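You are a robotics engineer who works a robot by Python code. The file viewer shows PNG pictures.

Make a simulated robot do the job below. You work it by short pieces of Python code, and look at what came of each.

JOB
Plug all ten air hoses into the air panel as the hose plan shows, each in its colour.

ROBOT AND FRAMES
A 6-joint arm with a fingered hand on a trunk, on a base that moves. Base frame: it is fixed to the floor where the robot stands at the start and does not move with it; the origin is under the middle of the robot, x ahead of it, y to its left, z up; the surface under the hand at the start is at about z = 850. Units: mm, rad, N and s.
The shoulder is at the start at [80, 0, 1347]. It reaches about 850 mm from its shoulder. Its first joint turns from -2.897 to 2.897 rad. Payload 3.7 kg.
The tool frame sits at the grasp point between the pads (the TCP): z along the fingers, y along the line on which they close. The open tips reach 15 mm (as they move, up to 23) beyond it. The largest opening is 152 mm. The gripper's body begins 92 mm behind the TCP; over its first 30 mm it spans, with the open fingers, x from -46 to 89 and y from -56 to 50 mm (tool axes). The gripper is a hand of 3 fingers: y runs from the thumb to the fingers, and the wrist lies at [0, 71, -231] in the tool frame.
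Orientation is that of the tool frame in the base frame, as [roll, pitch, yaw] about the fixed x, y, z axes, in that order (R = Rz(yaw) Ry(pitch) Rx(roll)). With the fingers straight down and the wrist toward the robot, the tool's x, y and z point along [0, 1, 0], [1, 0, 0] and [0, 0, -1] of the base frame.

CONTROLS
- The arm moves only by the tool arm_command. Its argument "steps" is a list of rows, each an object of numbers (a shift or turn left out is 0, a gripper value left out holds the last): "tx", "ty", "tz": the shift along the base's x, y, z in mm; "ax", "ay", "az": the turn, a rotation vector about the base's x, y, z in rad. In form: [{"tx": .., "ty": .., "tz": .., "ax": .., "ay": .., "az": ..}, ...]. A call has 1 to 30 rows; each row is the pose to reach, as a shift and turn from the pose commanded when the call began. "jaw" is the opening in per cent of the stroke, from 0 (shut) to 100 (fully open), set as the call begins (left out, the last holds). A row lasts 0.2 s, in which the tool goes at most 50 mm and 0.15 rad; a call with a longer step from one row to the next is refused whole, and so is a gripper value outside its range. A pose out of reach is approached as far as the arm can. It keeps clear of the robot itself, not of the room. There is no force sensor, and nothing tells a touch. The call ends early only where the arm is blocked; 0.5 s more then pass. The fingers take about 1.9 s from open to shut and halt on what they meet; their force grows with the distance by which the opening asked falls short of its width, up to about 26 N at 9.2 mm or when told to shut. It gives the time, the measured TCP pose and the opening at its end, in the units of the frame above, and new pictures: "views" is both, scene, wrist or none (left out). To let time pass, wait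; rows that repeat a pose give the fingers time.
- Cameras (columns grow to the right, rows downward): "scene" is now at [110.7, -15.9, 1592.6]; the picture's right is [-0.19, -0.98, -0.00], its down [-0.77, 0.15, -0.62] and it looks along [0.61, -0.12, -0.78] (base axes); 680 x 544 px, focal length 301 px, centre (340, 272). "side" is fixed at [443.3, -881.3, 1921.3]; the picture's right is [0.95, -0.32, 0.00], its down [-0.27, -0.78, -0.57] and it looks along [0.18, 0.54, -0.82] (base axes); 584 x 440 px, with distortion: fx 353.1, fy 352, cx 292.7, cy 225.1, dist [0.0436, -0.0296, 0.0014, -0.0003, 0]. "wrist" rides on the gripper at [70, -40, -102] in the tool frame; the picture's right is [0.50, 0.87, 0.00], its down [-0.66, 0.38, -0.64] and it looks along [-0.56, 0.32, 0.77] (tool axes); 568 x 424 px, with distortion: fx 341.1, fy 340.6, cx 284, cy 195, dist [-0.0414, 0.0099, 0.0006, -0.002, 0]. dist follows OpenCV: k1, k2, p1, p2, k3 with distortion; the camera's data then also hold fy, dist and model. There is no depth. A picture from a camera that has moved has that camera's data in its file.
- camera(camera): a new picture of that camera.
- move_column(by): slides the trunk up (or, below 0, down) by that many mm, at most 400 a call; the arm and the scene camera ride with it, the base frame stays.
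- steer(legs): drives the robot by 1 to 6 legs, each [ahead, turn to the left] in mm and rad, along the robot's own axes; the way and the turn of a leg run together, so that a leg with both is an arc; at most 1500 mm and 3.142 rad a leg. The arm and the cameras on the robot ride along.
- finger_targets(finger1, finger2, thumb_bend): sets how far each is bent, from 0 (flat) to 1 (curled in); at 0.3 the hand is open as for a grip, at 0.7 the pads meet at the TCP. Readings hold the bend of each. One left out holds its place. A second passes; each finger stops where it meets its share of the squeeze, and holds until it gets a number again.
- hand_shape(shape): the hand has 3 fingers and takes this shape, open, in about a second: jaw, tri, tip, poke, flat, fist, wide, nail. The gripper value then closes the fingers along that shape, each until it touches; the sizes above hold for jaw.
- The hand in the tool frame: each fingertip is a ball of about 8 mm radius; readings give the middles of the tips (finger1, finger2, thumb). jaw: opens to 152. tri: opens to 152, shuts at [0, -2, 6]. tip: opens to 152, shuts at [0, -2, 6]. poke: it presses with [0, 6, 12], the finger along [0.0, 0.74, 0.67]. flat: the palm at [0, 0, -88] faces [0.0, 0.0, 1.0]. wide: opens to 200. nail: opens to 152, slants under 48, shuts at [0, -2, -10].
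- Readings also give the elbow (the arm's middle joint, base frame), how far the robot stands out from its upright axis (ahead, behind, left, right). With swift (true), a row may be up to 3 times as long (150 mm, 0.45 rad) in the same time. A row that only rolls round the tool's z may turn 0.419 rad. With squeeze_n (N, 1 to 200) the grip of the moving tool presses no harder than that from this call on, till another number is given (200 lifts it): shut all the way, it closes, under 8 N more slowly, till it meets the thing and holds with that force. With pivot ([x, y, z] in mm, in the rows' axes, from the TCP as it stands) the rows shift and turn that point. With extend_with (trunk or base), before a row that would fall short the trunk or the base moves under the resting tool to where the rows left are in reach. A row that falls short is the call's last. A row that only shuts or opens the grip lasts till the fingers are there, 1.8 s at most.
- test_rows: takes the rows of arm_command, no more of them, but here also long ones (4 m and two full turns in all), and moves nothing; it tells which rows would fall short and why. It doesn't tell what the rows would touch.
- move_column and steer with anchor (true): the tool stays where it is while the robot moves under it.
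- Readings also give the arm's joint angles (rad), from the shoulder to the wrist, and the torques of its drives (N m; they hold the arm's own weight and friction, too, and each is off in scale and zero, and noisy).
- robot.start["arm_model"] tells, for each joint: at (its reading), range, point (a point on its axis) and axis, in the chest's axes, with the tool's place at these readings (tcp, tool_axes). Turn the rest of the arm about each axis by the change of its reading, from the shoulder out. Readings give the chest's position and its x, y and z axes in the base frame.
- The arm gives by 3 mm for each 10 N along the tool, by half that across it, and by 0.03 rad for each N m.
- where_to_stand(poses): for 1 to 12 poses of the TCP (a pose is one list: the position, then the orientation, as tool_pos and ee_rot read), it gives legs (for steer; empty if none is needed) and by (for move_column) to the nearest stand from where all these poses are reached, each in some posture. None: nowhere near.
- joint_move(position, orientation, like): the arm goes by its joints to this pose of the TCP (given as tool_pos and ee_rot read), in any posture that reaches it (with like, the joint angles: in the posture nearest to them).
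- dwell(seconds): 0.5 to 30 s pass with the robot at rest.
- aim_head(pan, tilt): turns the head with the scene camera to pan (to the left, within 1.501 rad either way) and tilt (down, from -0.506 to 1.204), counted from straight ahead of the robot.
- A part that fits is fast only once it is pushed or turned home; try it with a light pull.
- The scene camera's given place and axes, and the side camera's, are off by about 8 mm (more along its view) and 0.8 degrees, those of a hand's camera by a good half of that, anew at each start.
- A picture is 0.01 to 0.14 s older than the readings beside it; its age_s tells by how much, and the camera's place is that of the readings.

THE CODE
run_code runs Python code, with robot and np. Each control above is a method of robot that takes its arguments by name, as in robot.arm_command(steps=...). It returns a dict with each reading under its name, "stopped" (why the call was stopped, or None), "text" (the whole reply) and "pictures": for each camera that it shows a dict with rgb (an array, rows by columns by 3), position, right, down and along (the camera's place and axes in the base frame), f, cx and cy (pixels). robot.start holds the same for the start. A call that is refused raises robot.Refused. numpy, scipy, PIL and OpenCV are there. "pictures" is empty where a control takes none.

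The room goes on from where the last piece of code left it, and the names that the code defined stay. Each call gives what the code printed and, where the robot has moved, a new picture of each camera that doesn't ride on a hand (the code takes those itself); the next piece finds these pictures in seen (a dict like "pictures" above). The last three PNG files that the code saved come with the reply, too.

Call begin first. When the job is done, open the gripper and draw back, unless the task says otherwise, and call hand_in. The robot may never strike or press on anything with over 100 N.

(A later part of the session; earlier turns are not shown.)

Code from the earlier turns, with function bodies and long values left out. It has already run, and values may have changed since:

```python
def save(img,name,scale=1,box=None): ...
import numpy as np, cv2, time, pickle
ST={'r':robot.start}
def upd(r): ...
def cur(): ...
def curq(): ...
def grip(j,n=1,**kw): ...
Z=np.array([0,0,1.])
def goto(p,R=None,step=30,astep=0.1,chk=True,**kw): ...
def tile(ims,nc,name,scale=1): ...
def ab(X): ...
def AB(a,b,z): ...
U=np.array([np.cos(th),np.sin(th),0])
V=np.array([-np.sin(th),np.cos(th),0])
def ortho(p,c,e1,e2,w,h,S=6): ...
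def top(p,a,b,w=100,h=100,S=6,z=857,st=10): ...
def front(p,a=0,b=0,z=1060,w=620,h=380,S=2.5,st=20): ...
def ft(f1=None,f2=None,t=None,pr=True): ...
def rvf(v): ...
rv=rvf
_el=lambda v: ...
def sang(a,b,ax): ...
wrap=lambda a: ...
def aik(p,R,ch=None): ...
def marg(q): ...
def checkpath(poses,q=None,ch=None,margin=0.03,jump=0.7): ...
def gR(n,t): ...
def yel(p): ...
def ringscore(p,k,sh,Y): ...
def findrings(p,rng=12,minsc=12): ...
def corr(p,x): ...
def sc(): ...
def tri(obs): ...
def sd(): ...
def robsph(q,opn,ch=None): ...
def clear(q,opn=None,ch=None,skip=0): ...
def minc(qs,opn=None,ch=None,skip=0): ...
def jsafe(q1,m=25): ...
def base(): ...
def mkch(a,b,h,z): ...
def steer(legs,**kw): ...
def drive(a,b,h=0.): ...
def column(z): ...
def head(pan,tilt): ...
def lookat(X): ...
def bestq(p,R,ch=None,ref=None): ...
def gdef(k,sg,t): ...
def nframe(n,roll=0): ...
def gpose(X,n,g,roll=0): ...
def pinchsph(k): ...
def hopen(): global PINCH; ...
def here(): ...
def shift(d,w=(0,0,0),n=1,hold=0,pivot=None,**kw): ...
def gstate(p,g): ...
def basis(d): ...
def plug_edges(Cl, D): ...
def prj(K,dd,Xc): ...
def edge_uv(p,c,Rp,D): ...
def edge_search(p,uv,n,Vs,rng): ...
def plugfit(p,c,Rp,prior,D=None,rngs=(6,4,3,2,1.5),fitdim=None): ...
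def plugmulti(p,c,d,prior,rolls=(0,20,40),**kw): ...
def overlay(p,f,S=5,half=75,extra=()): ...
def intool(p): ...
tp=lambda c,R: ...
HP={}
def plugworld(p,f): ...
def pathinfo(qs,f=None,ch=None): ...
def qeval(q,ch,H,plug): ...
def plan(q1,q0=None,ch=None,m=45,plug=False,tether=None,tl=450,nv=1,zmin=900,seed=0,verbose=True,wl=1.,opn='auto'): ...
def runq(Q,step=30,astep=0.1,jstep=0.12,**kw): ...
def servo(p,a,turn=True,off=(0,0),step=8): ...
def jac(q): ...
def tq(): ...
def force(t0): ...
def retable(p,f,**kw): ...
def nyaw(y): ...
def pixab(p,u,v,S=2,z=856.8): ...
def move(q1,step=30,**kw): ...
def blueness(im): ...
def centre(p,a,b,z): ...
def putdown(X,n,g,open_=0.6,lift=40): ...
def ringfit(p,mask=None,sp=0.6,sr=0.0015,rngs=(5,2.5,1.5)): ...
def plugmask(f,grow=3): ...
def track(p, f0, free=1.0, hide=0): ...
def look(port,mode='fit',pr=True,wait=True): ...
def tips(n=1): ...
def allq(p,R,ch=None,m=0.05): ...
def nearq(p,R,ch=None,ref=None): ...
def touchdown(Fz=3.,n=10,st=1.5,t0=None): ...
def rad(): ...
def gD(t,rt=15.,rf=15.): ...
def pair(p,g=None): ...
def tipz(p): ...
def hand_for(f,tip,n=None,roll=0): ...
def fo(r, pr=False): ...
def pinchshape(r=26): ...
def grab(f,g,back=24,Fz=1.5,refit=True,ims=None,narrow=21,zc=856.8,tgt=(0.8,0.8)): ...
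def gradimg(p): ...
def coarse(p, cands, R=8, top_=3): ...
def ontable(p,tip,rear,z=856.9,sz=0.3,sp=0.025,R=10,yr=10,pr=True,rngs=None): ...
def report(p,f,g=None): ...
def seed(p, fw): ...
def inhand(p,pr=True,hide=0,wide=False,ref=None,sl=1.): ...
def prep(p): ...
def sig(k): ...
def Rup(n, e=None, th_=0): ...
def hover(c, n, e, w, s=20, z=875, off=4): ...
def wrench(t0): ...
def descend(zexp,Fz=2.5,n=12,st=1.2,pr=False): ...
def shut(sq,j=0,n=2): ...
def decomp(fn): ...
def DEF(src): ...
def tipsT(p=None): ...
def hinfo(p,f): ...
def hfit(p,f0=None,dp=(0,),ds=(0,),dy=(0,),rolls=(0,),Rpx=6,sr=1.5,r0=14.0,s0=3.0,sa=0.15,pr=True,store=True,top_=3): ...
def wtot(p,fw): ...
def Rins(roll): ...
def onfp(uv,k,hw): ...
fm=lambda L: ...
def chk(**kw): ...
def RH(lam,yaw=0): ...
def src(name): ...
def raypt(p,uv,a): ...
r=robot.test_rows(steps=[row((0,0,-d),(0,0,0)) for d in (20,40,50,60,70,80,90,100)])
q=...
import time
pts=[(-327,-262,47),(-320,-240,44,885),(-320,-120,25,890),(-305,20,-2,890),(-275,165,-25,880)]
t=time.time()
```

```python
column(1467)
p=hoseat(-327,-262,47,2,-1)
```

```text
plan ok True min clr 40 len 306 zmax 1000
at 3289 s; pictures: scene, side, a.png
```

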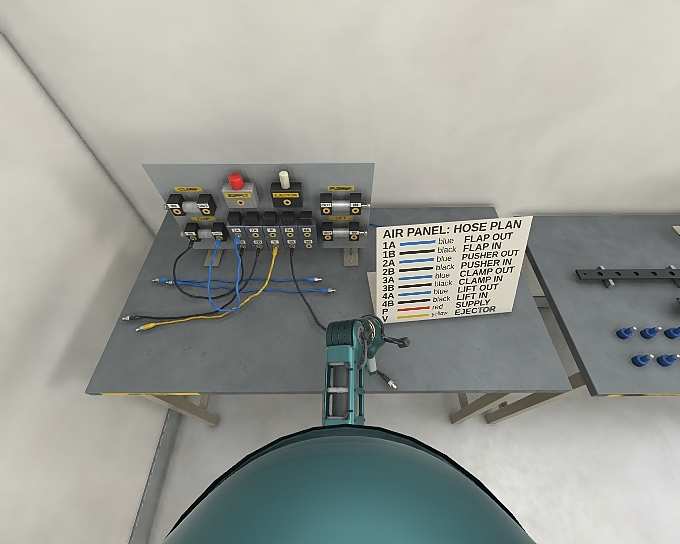

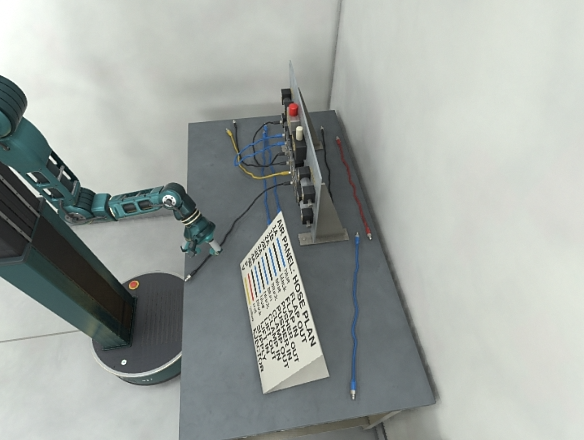

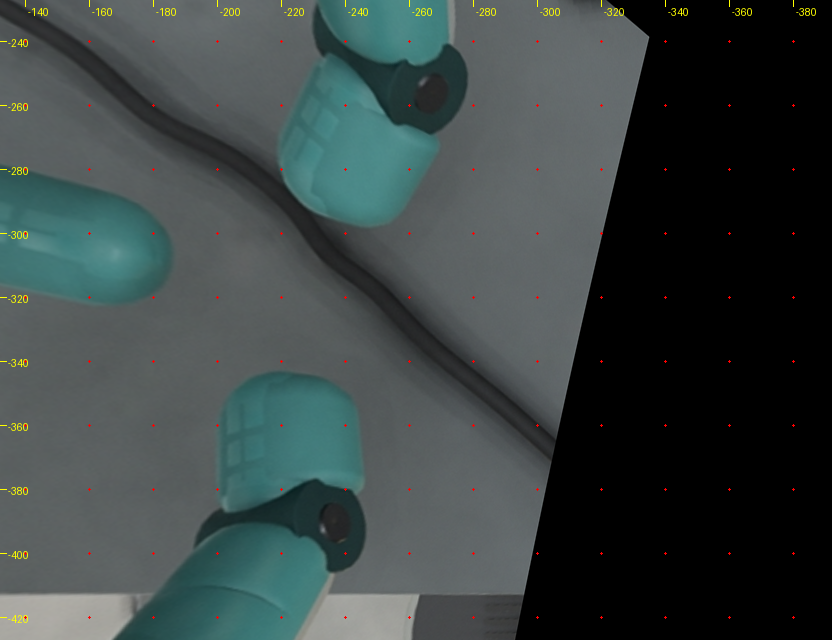

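```python
hosegrab(-330,-260,47,zt=848.5)
if ST['r']['opening']>=2.2:
    hosepath(pts[1:])
    save(sc()['rgb'],'b.png',1.2); print(ST['r']['opening'],clear(curq(),10)['table'])
    shift((0,0,-min(15,clear(curq(),24)['table']-3)),n=2,hold=1); grip(24); upd(robot.dwell(seconds=0.5)); shift((0,0,40),n=4)
```

```text
touch at cmd z 846.1 [ 1.  -0.2 -3.4]
opening 3.1 [[9.1, 5.6, -7.8], [-8.6, 4.9, -7.8], [-0.4, -12.9, -9.0]]
opening 4.6
lean 36
4.3 8.375464338949087
at 3309 s; pictures: scene, side, b.png
```

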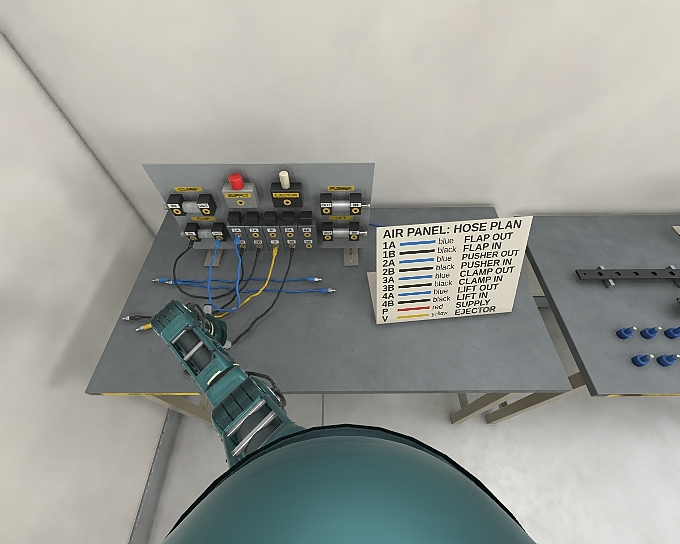

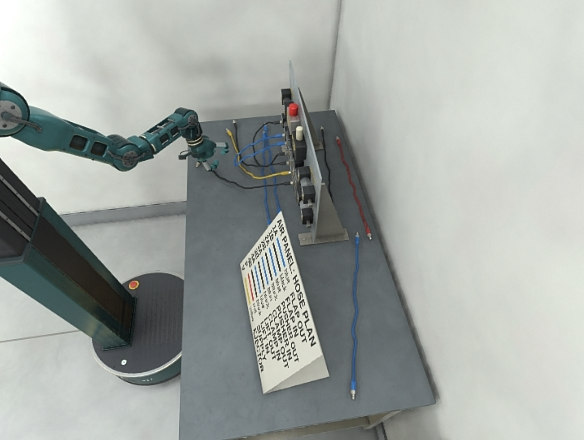

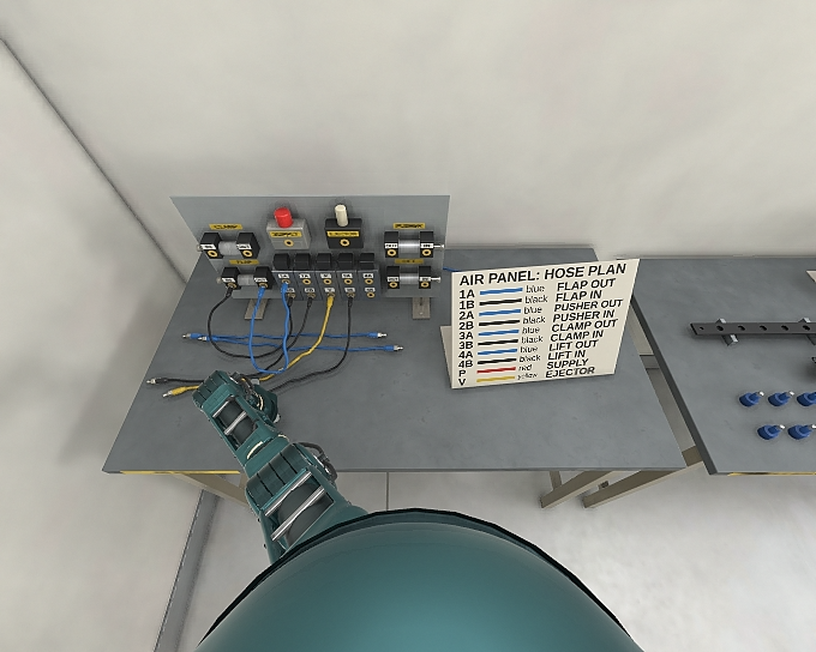

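```python
tip=(-103,-187); rear=(-103,-134)
ps=pickposes(tip,rear,'B')
for a0 in (-660,-620,-580,-540,-500):
    print(a0,[round(float(standscore(ps,mkch(a0,-202,0,z0))),2) for z0 in (1467,1440,1400,1360)])
src('RHa'); 
try: src('nearpose')
except Exception: decomp(nearpose)
```

```text
-660 [-1.0, -1.0, 0.03, 0.01]
-620 [-1.0, 0.14, 0.02, -1.0]
-580 [0.16, 0.07, -1.0, -1.0]
-540 [0.09, 0.01, -1.0, -1.0]
-500 [0.05, -1.0, -1.0, -1.0]
(q1, q0=None, ch=None, m=45, plug=False, tether=None, tl=450, nv=1, zmin=900, seed=0, verbose=True, wl=1.0, opn='auto')
at 3309 s; pictures: none, as the robot has not moved
```

```python
jcarry(AB(-300,-150,1000),RH(50,0),zmin=890)
toa(-580,False)
p,fw=gohover(tip,rear,'B'); save(top(p,-100,-150,200,160,4,z=857,st=20),'a.png',1)
```

```text
track [(-272, 167, 918), (-250, 103, 924), (-242, 36, 935), (-248, -30, 951), (-268, -93, 973), (-300, -150, 999)] clr 49 table qm 0.17 self 69
plan ok True min clr 23 len 99 zmax 995 
table plug c [-106.2 -174.7  857.2] yaw -92.2 pitch 0.3 score 0.63 n 66 [0.81, 0.61, 0.56, 0.5]
at 3322 s; pictures: scene, side, a.png
```

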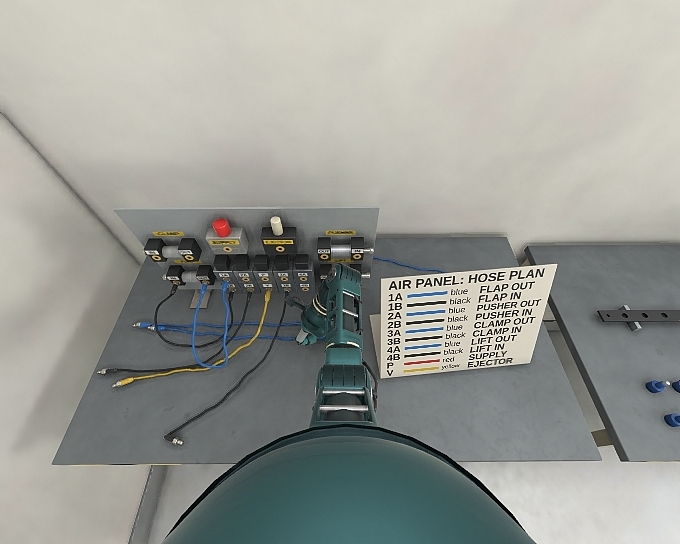

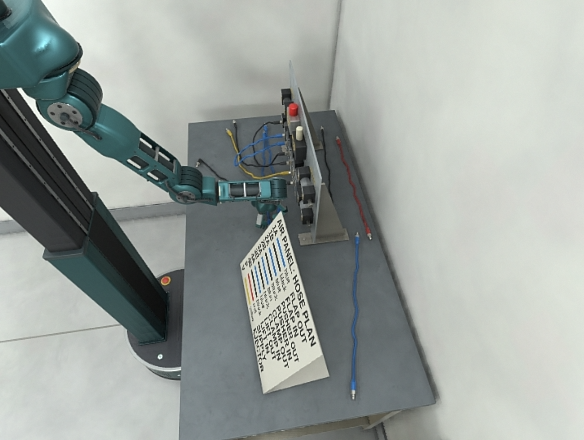

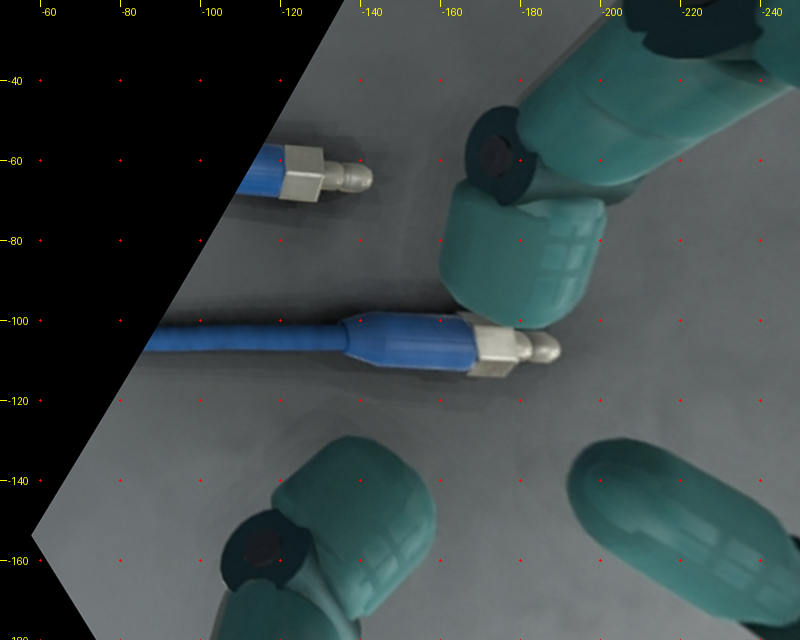

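```python
p,f=pickto(fw,s=26.5); save(p['rgb'],'b.png',1.2)
```

```text
touch at cmd z 847.3 [ 0.4  0.1 -3. ]
tcp z 847.5
opening 15.9 [[15.9, 8.8, -10.6], [-15.1, 7.7, -10.3], [-0.3, -16.0, -10.2]]
opening 11.6 [[14.6, 8.4, -9.7], [-9.0, 5.0, -11.7], [-0.5, -11.1, -12.2]]
opening 9.0 [[14.6, 8.4, -9.7], [-7.9, 5.2, -12.0], [0.6, -8.5, -12.9]]
hand: pivot 3.4 side 4.0 s 28.0 out 1.0 offw 2.8 | tips s [27.2 20.4 36.5] r [11.1 10.7  9.1] score 0.74 n 48 [0.88, 0.68, 0.52, 0.99]
pinch s 23.8
at 3332 s; pictures: scene, side, b.png
```

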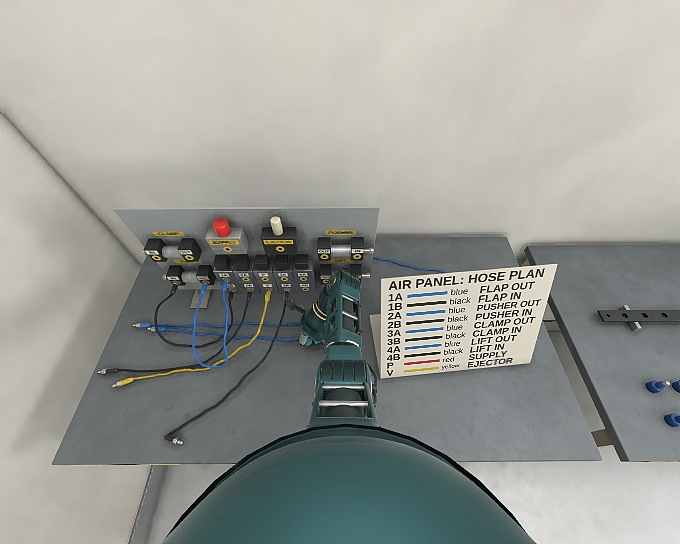

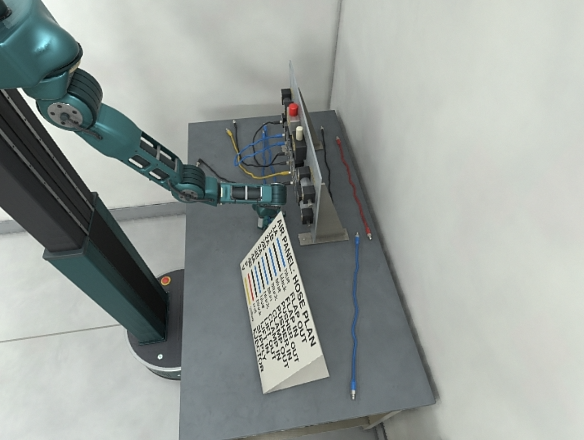

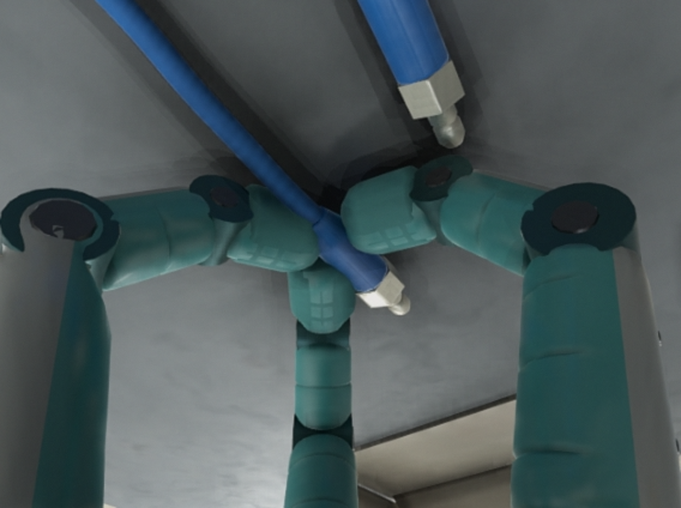

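```python
DEF('''
def dirR(d,roll):
    # tool orientation with the plug along d; roll 0 = tool z in the vertical plane through d (or toward +U when d is upright)
    dt=HP['f']['d'].copy(); zt=EZ_-dt*(dt@EZ_); zt/=np.linalg.norm(zt); d=d/np.linalg.norm(d)
    ref=-Z+0.3*U; zw=ref-d*(ref@d); zw/=np.linalg.norm(zw); zw=rv(d*np.radians(roll))@zw
    return np.c_[d,zw,np.cross(d,zw)]@np.c_[dt,zt,np.cross(dt,zt)].T
def plugplan(wps,ch=None,q0=None,R0=None,dev=(0,20,35),cm=25,pr=True,last=None):
    q0=curq() if q0 is None else q0; R0=cur()[1] if R0 is None else R0
    prev=[(0.0,q0,R0,[])]
    for i,(X,d) in enumerate(wps):
        X=AB(*X); d=d[0]*U+d[1]*V+d[2]*Z; d=d/np.linalg.norm(d); c=[]
        n1=np.cross(d,Z+0.01*U); n1/=np.linalg.norm(n1); n2=np.cross(d,n1)
        if last is not None and i==len(wps)-1: opts=[(last,0)]
        else: opts=[(dirR(rv((n1*np.cos(an)+n2*np.sin(an))*np.radians(dv))@d,ro),dv) for dv in dev for an in ([0] if dv==0 else np.arange(6)*np.pi/3) for ro in range(-180,180,20)]
        for R,dv in opts:
            q=bestq(X,R,ch)
            if q is None or qm(q)<0.08: continue
            bp=min(prev,key=lambda s:s[0]+np.sum((q-s[1])**2)+np.linalg.norm(logR(R@s[2].T))**2)
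            c.append((bp[0]+np.sum((q-bp[1])**2)+np.linalg.norm(logR(R@bp[2].T))**2+(dv/35)**2*0.6+2*max(0,0.25-qm(q)),q,R,bp[3]+[(X,R,q,dv)]))
        c.sort(key=lambda s:s[0]); prev=[]
        for s in c:
            if min(clear(s[1],12,ch).values())>=cm and selfclr(s[1])>40: prev.append(s)
            if len(prev)>=40: break
        if not prev: print('no pose at',i); return None
    b=prev[0]
    if pr:
        for X,R,q,dv in b[3]: print(ab(X).round(0),'dev',dv,'q',q.round(2),'qm %.2f'%qm(q),'z-axis',np.round([R[:,2]@U,R[:,2]@V,R[2,2]],2))
    return [(X,R) for X,R,q,dv in b[3]]
''')
t=time.time()
W1=[((-140,-190,895),(-0.2,-1,0.2)),((-200,-260,940),(-0.4,-1,0.35)),((-280,-380,1020),(-0.5,-1,0.55))]
ps=plugplan(W1); print(time.time()-t)
if ps: via(ps,go=False)
```

```text
[-140. -190.  895.] dev 0 q [-0.06  0.07  1.64  0.37 -1.65  1.34] qm 0.35 z-axis [ 0.24 -0.29 -0.93]
[-200. -260.  940.] dev 0 q [ 0.07 -0.05  1.95  0.26 -1.85  1.43] qm 0.16 z-axis [ 0.14 -0.43 -0.89]
[-280. -380. 1020.] dev 20 q [ 0.2  -0.23  2.28 -0.17 -1.86  1.43] qm 0.13 z-axis [ 0.02 -0.78 -0.63]
0.4775373935699463
at 3332 s; pictures: none, as the robot has not moved
```

```python
r=via(ps,go=False); print(type(r), minc(r,12) if r is not None else None)
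via(ps,step=12,astep=0.06)
p,f=hchk(); save(p['rgb'],'b.png',1.0)
```

```text
Traceback (most recent call last):
  File "code449", line 1, in <module>
    r=via(ps,go=False); print(type(r), minc(r,12) if r is not None else None)
                                       ~~~~^^^^^^
TypeError: 'bool' object is not subscriptable
at 3332 s; pictures: none, as the robot has not moved
```

```python
print(r)
via(ps,step=12,astep=0.06)
p,f=hchk(); save(p['rgb'],'b.png',1.0)
```

```text
(True, [array([ 0.006,  0.353,  1.106,  0.581, -1.731,  1.113]), array([-0.002,  0.284,  1.249,  0.546, -1.731,  1.168]), array([-0.012,  0.224,  1.37 ,  0.507, -1.721,  1.215]), array([-0.025,  0.169,  1.474,  0.464, -1.704,  1.258]), array([-0.039,  0.118,  1.565,  0.417, -1.682,  1.297]), array([-0.057,  0.071,  1.644,  0.366, -1.654,  1.335]), array([-0.039,  0.046,  1.703,  0.347, -1.689,  1.359]), array([-0.021,  0.023,  1.759,  0.329, -1.722,  1.379]), array([-0.001,  0.001,  1.811,  0.311, -1.756,  1.397]), array([ 0.02 , -0.019,  1.862,  0.292, -1.788,  1.411]), array([ 0.043, -0.038,  1.909,  0.274, -1.82 ,  1.423]), array([ 0.067, -0.055,  1.955,  0.256, -1.852,  1.432]), array([ 0.076, -0.078,  2.005,  0.209, -1.864,  1.443]), array([ 0.085, -0.1  ,  2.051,  0.161, -1.874,  1.45 ]), array([ 0.096, -0.121,  2.094,  0.112, -1.881,  1.454]), array([ 0.108, -0.141,  2.133,  0.064, -1.886,  1.456]), array([ 0.122, -0.16 ,  2.169,  0.015, -1.888,  1.455]), array([ 0.137, -0.178,  2.201, -0.033, -1.887,  1.451]), array([ 0.155, -0.195,  2.231, -0.081, -1.883,  1.445]), array([ 0.174, -0.21 ,  2.257, -0.128, -1.876,  1.437]), array([ 0.196, -0.225,  2.28 , -0.174, -1.865,  1.428])])
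hand: pivot -4.3 side 11.1 s 28.1 out 2.0 offw 2.2 | tips s [26.7 21.9 35.7] r [11.2 10.4  8.9] score 0.65 n 52 [0.53, 0.64, 0.83, 0.98]
at 3340 s; pictures: scene, side, b.png
```

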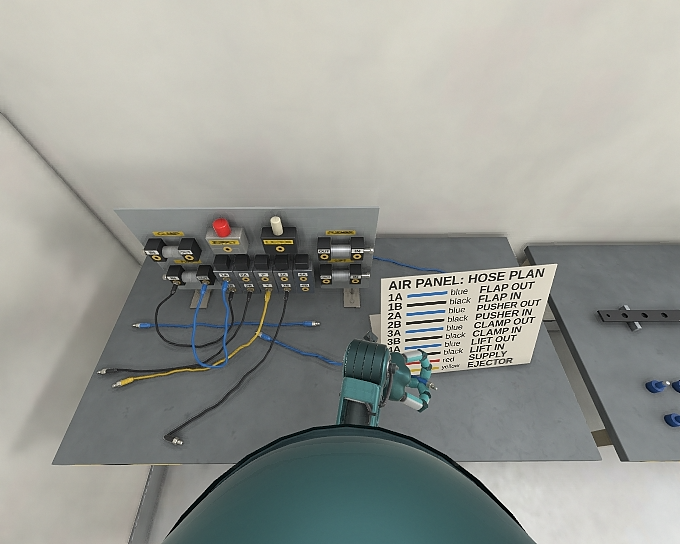

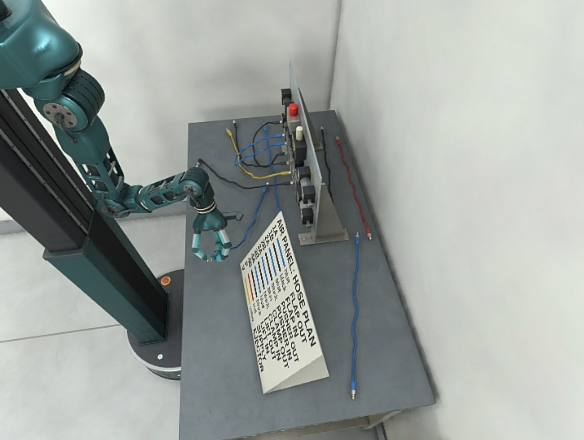

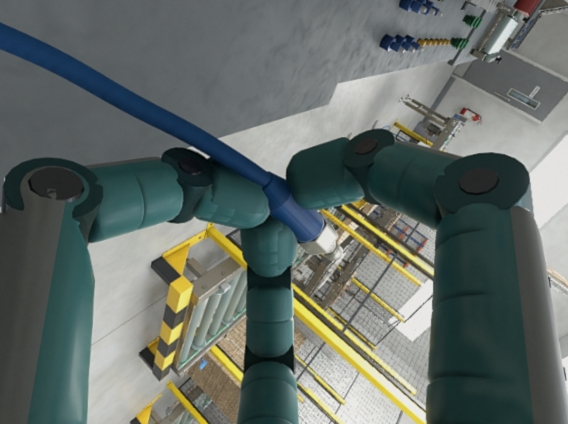

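```python
toa(-850,True); print(base(),ab(cur()[0]))
W2=[((-315,-470,1100),(-0.4,-1,0.8)),((-320,-480,1200),(-0.3,-0.7,1)),((-320,-420,1320),(-0.2,-0.3,1)),((-310,-330,1410),(0,0,1))]
Xl,Rl=RHa((-310,-330,1410),100)
ps=plugplan(W2,last=Rl)
if ps: r=via(ps,go=False); print(r[0],minc(r[1],12))
```

```text
(np.float64(-850.4469807093645), np.float64(-201.34900153836574), np.float64(-0.00411206901038641), np.float64(1466.0)) [-281.401 -379.681 1020.7  ]
no pose at 3
at 3346 s; pictures: scene, side
```

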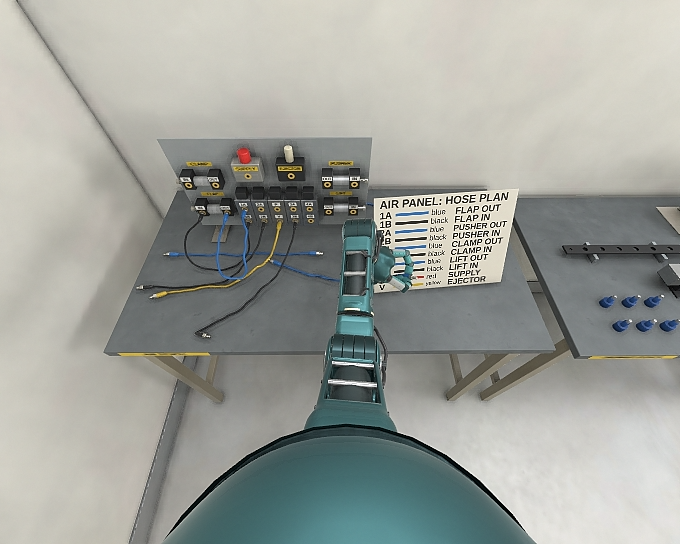

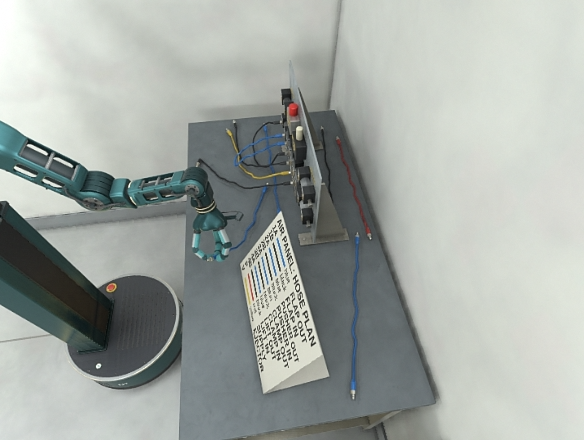

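```python
W2=[((-315,-470,1100),(-0.4,-1,0.8)),((-315,-480,1200),(-0.3,-0.7,1)),((-300,-420,1320),(-0.2,-0.3,1)),((-280,-330,1405),(0,0,1))]
W3=[((-250,-200,1380),(0.1,0.3,1)),((-210,-80,1290),(0.3,0.4,1)),((-175,0,1170),(0.5,0.4,1)),((-160,30,1060),(0.7,0.2,0.8))]
ps=plugplan(W2+W3,last=RH(50,0))
if ps: r=via(ps,go=False); print(r[0],minc(r[1],12),min(selfclr(q) for q in r[1]))
```

```text
[-315. -470. 1100.] dev 20 q [ 0.29  0.5   1.62 -0.16 -1.85  1.28] qm 0.16 z-axis [ 0.1  -0.8  -0.59]
[-315. -480. 1200.] dev 20 q [ 0.21  0.45  1.86 -0.49 -1.84  0.95] qm 0.16 z-axis [ 0.26 -0.93 -0.26]
[-300. -420. 1320.] dev 20 q [ 0.02  0.44  2.06 -0.87 -1.78  0.51] qm 0.22 z-axis [ 0.47 -0.87  0.12]
[-280. -330. 1405.] dev 20 q [-0.21  0.56  2.06 -1.21 -1.8   0.13] qm 0.20 z-axis [ 0.59 -0.76  0.27]
[-250. -200. 1380.] dev 20 q [-0.47  0.54  1.77 -1.46 -1.71  0.29] qm 0.30 z-axis [ 0.67 -0.62  0.41]
[-210.  -80. 1290.] dev 20 q [-0.6   0.51  1.71 -1.14 -1.67  0.17] qm 0.34 z-axis [ 0.94 -0.32  0.13]
[-175.   -0. 1170.] dev 20 q [-0.58  0.58  1.45 -0.67 -1.64  0.23] qm 0.37 z-axis [ 0.97 -0.1  -0.23]
[-160.   30. 1060.] dev 0 q [-0.45  0.8   0.95 -0.08 -1.58  0.44] qm 0.30 z-axis [ 0.77  0.   -0.64]
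True (np.float64(83.5956026421382), 'card') 246.2606165381979
at 3346 s; pictures: none, as the robot has not moved
```

```python
via(ps[:4],step=14,astep=0.06); upd(robot.dwell(seconds=1.5))
p,f=hchk(); save(p['rgb'],'b.png',1.0)
```

```text
hand: pivot 8.7 side 1.2 s 31.1 out 2.3 offw 3.4 | tips s [31.5 23.9 37.8] r [10.2 10.9 10.6] score 0.66 n 50 [0.67, 0.68, 0.57, 1.0]
at 3356 s; pictures: scene, side, b.png
```

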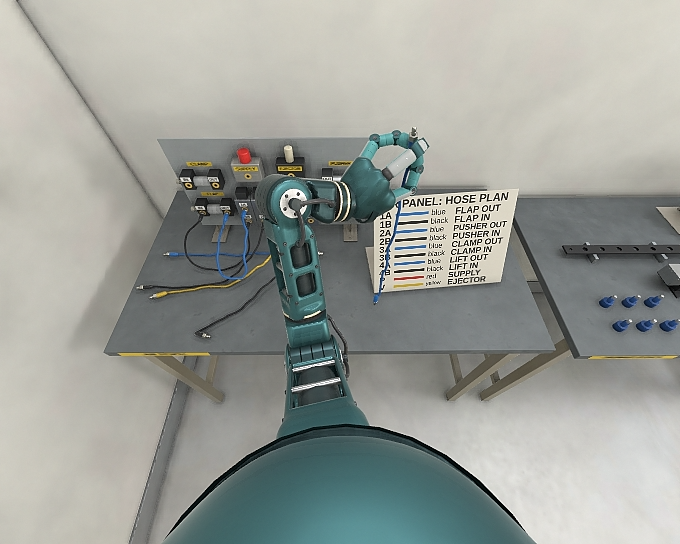

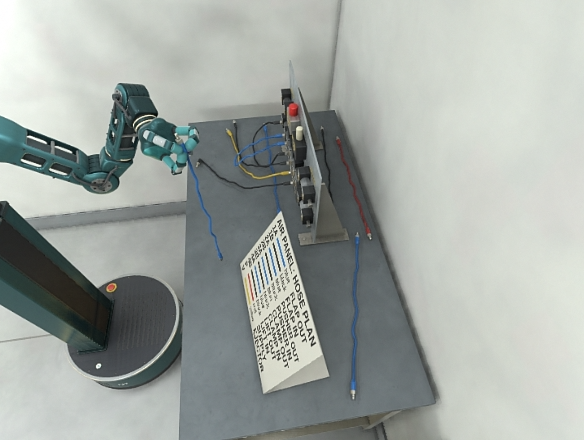

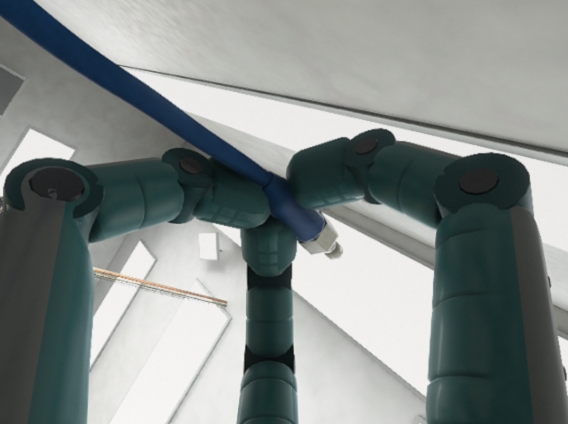

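```python
X,R=ps[3]
via([(X-25*Z+15*V,R),(ps[4][0]-20*Z,ps[4][1])]+ps[5:],step=14,astep=0.06); upd(robot.dwell(seconds=0.5))
toa(-650,True)
p,f=hchk(); save(p['rgb'],'b.png',1.0)
for a0 in (-650,):
  ch=mkch(a0,-202,0,1466); print([None if (q:=bestq(AB(-25+da,52,1012),rv(U*np.radians(39))@RH(lam,0),ch)) is None else round(float(qm(q)),2) for lam,da in ((42,-15),(52,0),(52,-60))])
```

```text
hand: pivot 5.9 side 3.4 s 27.6 out 0.5 offw 3.9 | tips s [26.9 21.5 34.5] r [10.6 12.1 10.2] score 0.69 n 49 [0.79, 0.56, 0.74, 0.93]
[0.5, 0.52, 0.58]
at 3374 s; pictures: scene, side, b.png
```

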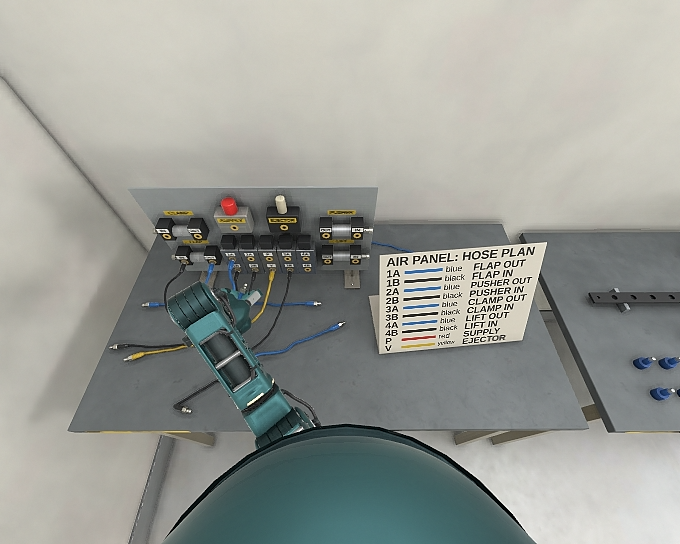

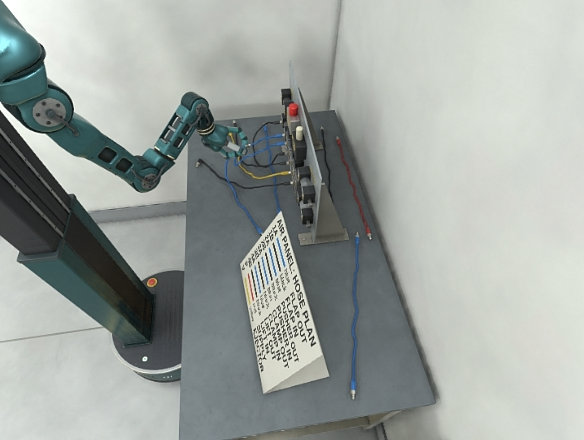

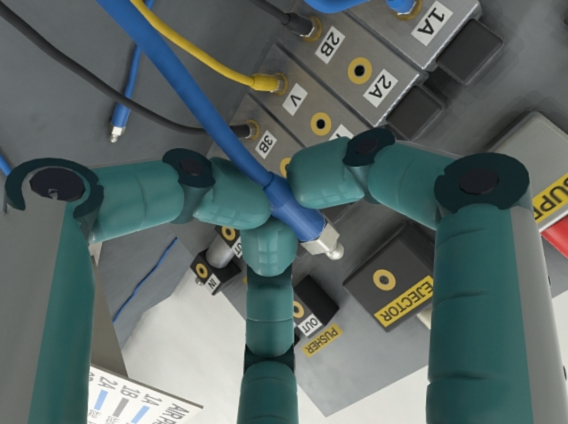

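```python
goto(AB(-115,35,1025),rv(U*np.radians(15))@RH(48))
ok=enter('2A',39,t=0.25)
```

```text
opening 6.3 [[14.9, 8.7, -8.0], [-6.1, 4.0, -13.0], [0.0, -6.7, -13.2]]
{'thumb_bend': 0.25} bend [0.71, 0.75, 0.33] tips [[14.8, 9.0, -6.9], [-6.9, 3.8, -12.5], [0.5, -70.9, 4.5]] open 67.1
pinch: phi 11.1 side -5.8 s 22.5 out -2.1 ox 0.2 gap 23.0 score 0.59
ent yaw -5.0 handa -3.8 plugs (np.float64(9.4), '1A', 'f0.0') qm 0.28 {}
fin yaw -4.0 handa -4.0 plugs (np.float64(25.0), '1B', 'f2.0') qm 0.39 {}
  ball [-5.4  1.3 -0.4] yaw -25.6 pitch 18.6 phi 10.4 score 0.69 rings 130
  ball [-5.9 -0.   0.4] yaw -25.2 pitch 18.2 phi 11.2 score 0.67 rings 132
  feed [-2.5 -0.1  0.2] F [ 0.   0.1 -0.3] phi 11.1 sd -3.8
  feed [-0.8 -0.4 -0.2] F [ 0.1  0.2 -0.1] phi 12.9 sd -3.7
  feed [ 0.  -0.  -0.9] F [ 0.1  0.1 -0.1] phi 14.8 sd -4.6
  feed [ 1.5  0.1 -1.6] F [ 0.1 -0.2  0.2] phi 15.5 sd -4.9
  feed [ 2.2 -0.  -1.5] F [ 0.7 -0.3  0.2] phi 14.4 sd -5.1
  feed [ 3.  -0.5 -1.2] F [ 2.7 -1.2  1.5] phi 12.1 sd -6.0
in True
at 3393 s; pictures: scene, side, b.png, a.png
```

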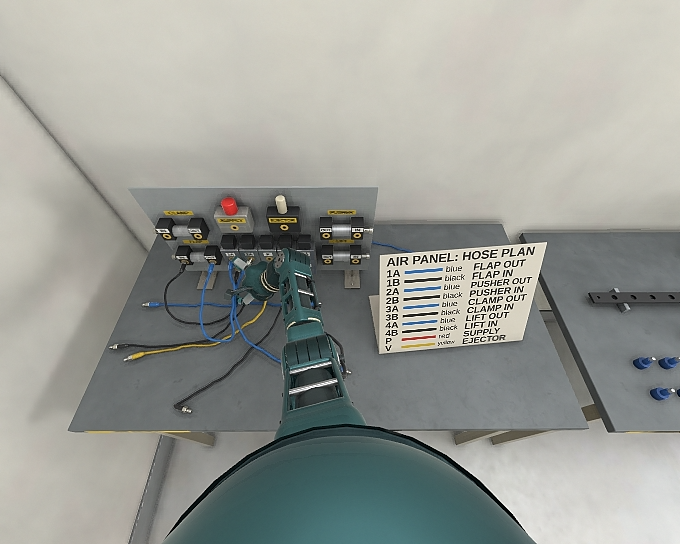

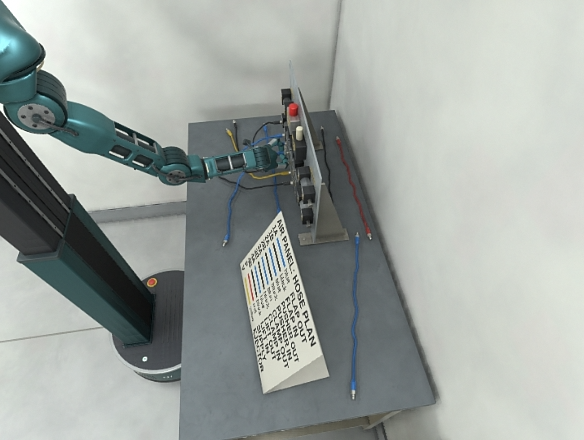

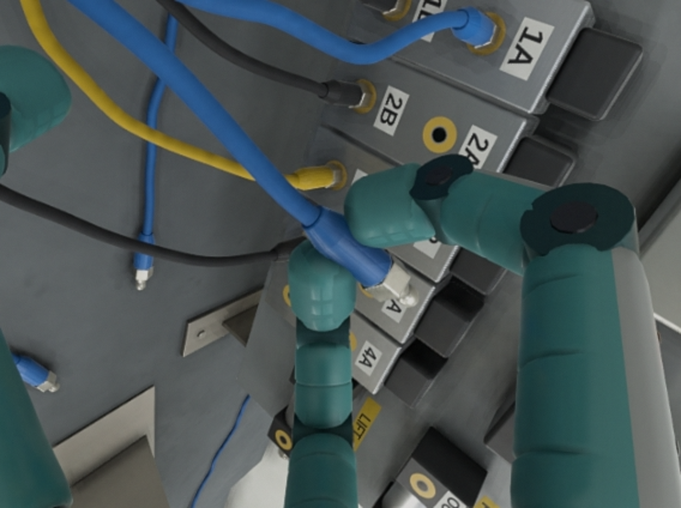

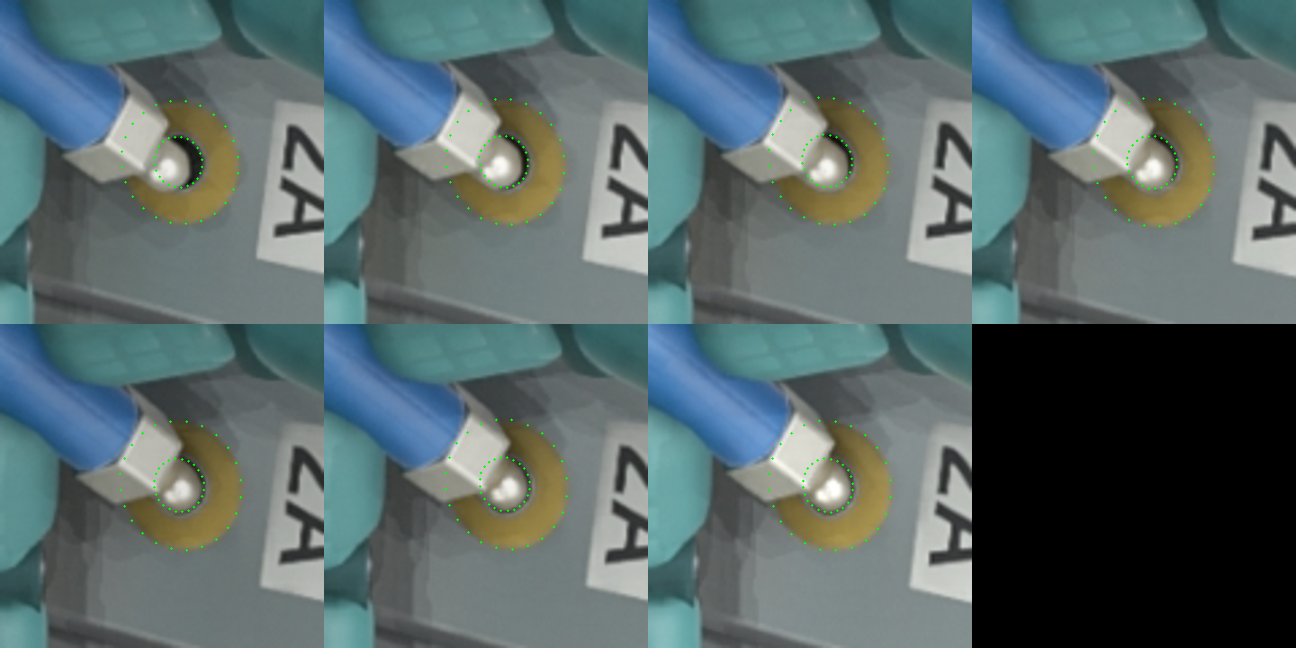

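```python
ims=arc(over=1.0)
p=pstat('2A',HP['E']['tb'],3); tile(ims[-7:]+[p['w']],4,'a.png',0.9); save(p['w'],'b.png',2)
```

```text
arc [-27.4  14.  -10.4] |32.5| th 37 F [ 3.1 -2.2  1.9] Fa 4.2 Fp 0.5 gap 23.0
  arc [-28.4  12.   -9.1] |32.2| th 32 F [ 2.5 -2.4  1.8] Fa 3.7 Fp 1.2 gap 23.0
  arc [-29.8   8.9  -7.6] |32.1| th 26 F [ 4.3 -2.   1.5] Fa 4.9 Fp 0.4 gap 22.4
  arc [-30.1   8.1  -7.4] |32.0| th 25 F [ 4.4 -2.7  2.1] Fa 5.4 Fp 1.3 gap 22.4
  arc [-30.8   6.5  -6.5] |32.2| th 22 F [ 4.4 -2.7  2. ] Fa 5.3 Fp 1.6 gap 22.4
  arc [-31.2   5.   -5.7] |32.1| th 19 F [ 4.  -2.5  1.9] Fa 4.8 Fp 1.7 gap 22.4
  arc [-31.3   3.2  -3.5] |31.6| th 14 F [ 4.  -2.7  2.5] Fa 4.8 Fp 2.6 gap 22.4
  arc [-30.7   1.5  -3.4] |30.9| th 12 F [ 4.4 -2.8  2. ] Fa 4.9 Fp 2.5 gap 22.3
  arc [-30.5  -0.5  -1.7] |30.5| th 8 F [ 5.4 -2.6  2.2] Fa 5.8 Fp 2.7 gap 22.8
pinch [-29.8   0.6  -2.9] dep 9.3 F [ 6.2 -2.1  1.8] gap 22.8
at 3407 s; pictures: scene, side, a.png, b.png
```

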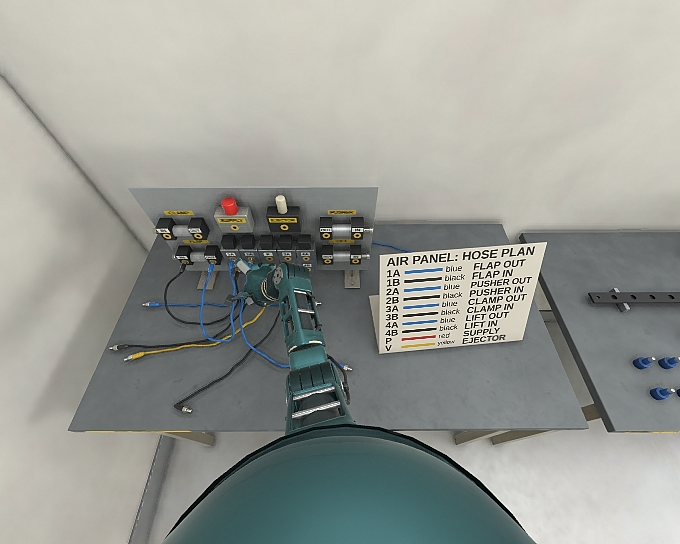

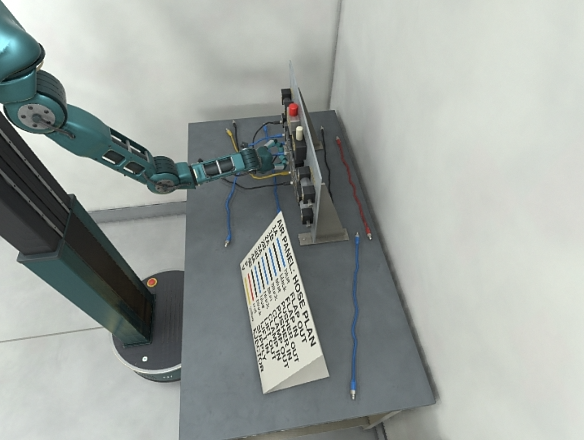

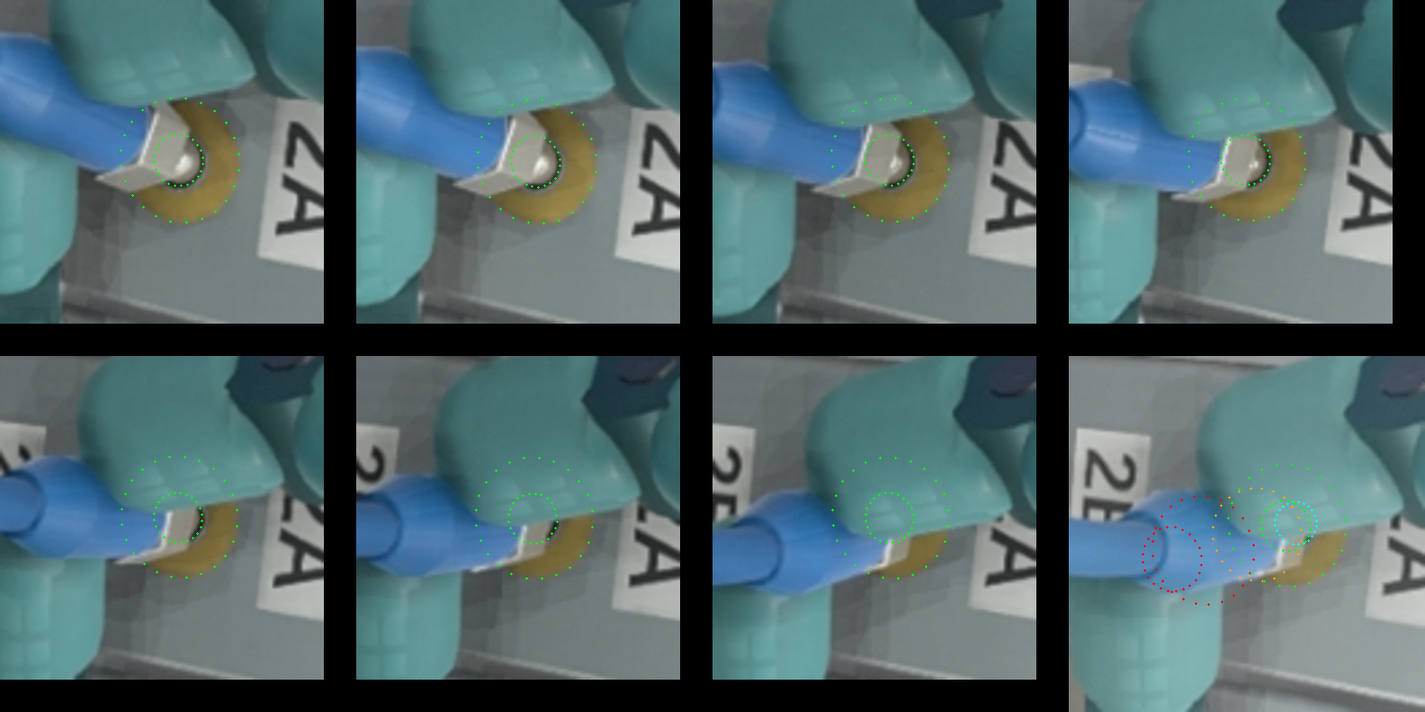

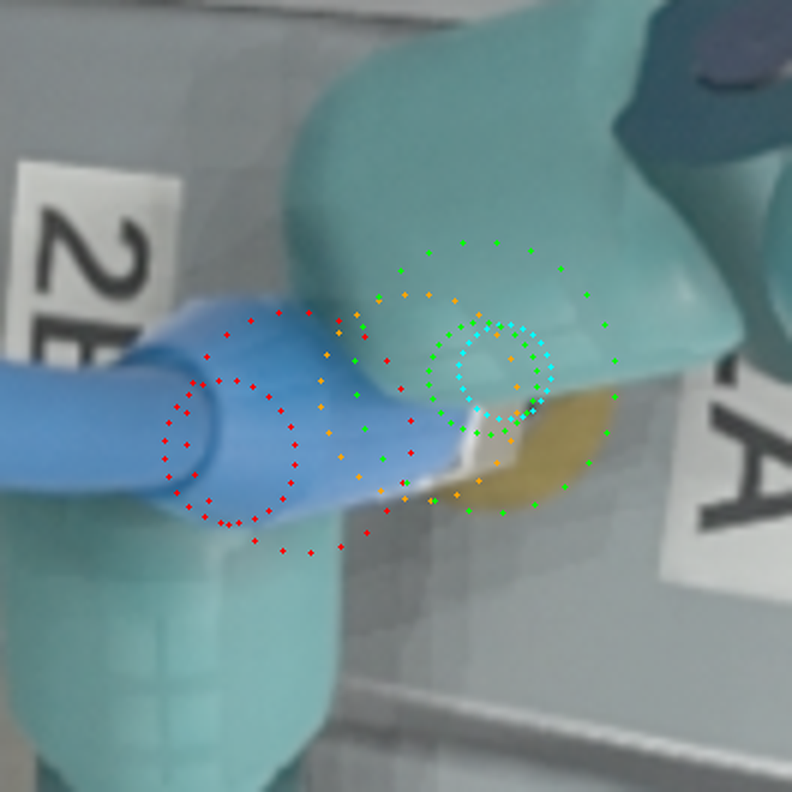

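```python
finish((-0.6,-0.4))
```

```text
pinch [-29.8   0.6  -2.9] dep 9.3 F [ 6.1 -2.   1.8] gap 22.8
pinch [-28.3  -0.   -0. ] dep 10.8 F [ 4.7 -2.2  2.5] gap 21.1
pinch [-27.6   0.2  -0.4] dep 11.5 F [ 6.2 -2.4  2.2] gap 21.1
pinch [-26.8   0.1   0.1] dep 12.3 F [ 8.2 -2.9  2.5] gap 23.6
pinch [-25.8  -0.4   0.4] dep 13.2 F [11.6 -1.7  1. ] gap 23.4
pinch [-23.9   0.2   0.2] dep 15.1 F [ 9.  -3.7  2.6] gap 23.1
pinch [-22.6   0.2  -0.2] dep 16.4 F [ 9.5 -4.3  2.3] gap 23.1
pinch [-21.5   0.5  -0.4] dep 17.6 F [10.9 -4.5  1.9] gap 23.1
pinch [-20.2   0.8  -0.2] dep 18.8 F [12.8 -6.4  4.2] gap 23.1
pinch [-19.9   0.7   0. ] dep 19.2 F [14.4 -7.6  4.4] gap 22.9
handa -0.4
click 0
at 3419 s; pictures: scene, side, a.png
```

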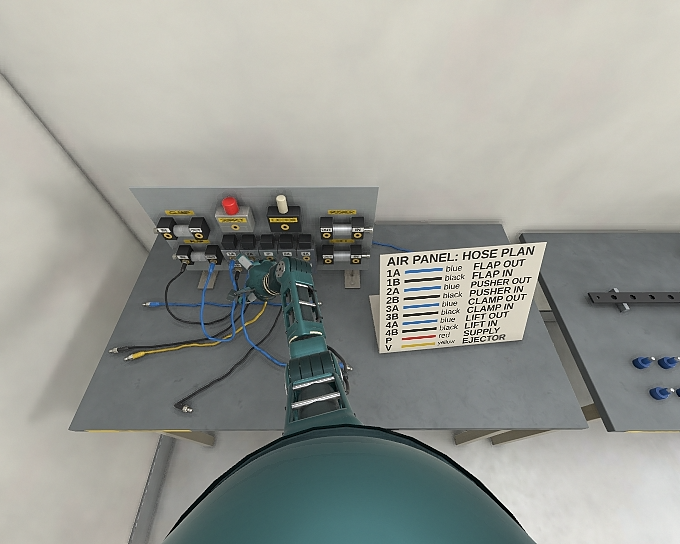

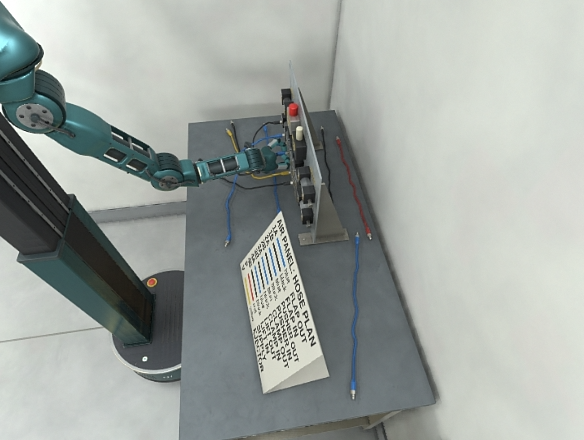

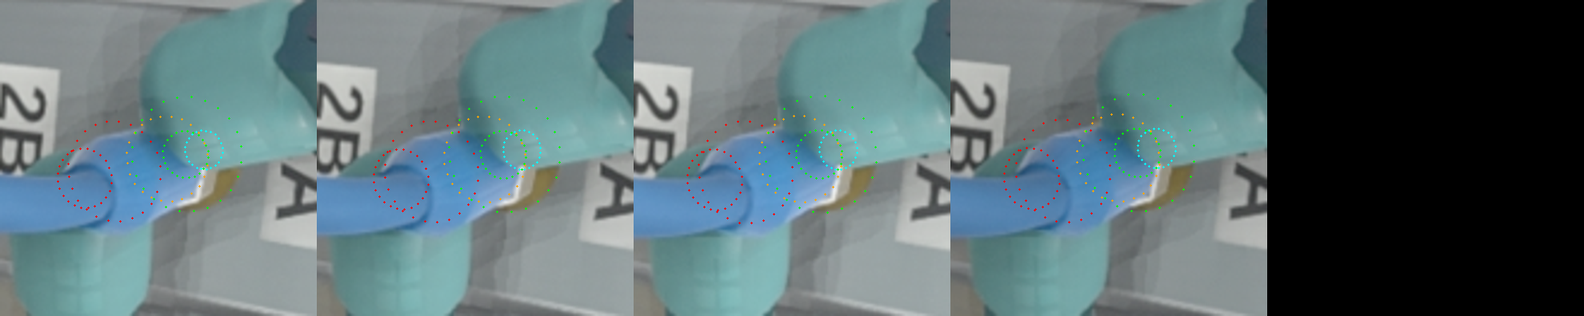

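```python
E=HP['E']
for i in range(4):
    F=force(E['tb'])
    if F[0]<3: break
    shift(-(F[0]-1.5)*0.62*U-0.3*F[1]*V-0.3*F[2]*Z,n=3,hold=2)
p=pstat('2A',E['tb'],3)
tile(seatview(p,['2A'])+seatview(p,['2A'],dep=10),2,'a.png',1.3); save(p['rgb'],'b.png',1.2)
```

```text
pinch [-19.6   1.   -0.3] dep 19.4 F [1.8 0.1 0.3] gap 24.6
at 3423 s; pictures: scene, side, a.png, b.png
```

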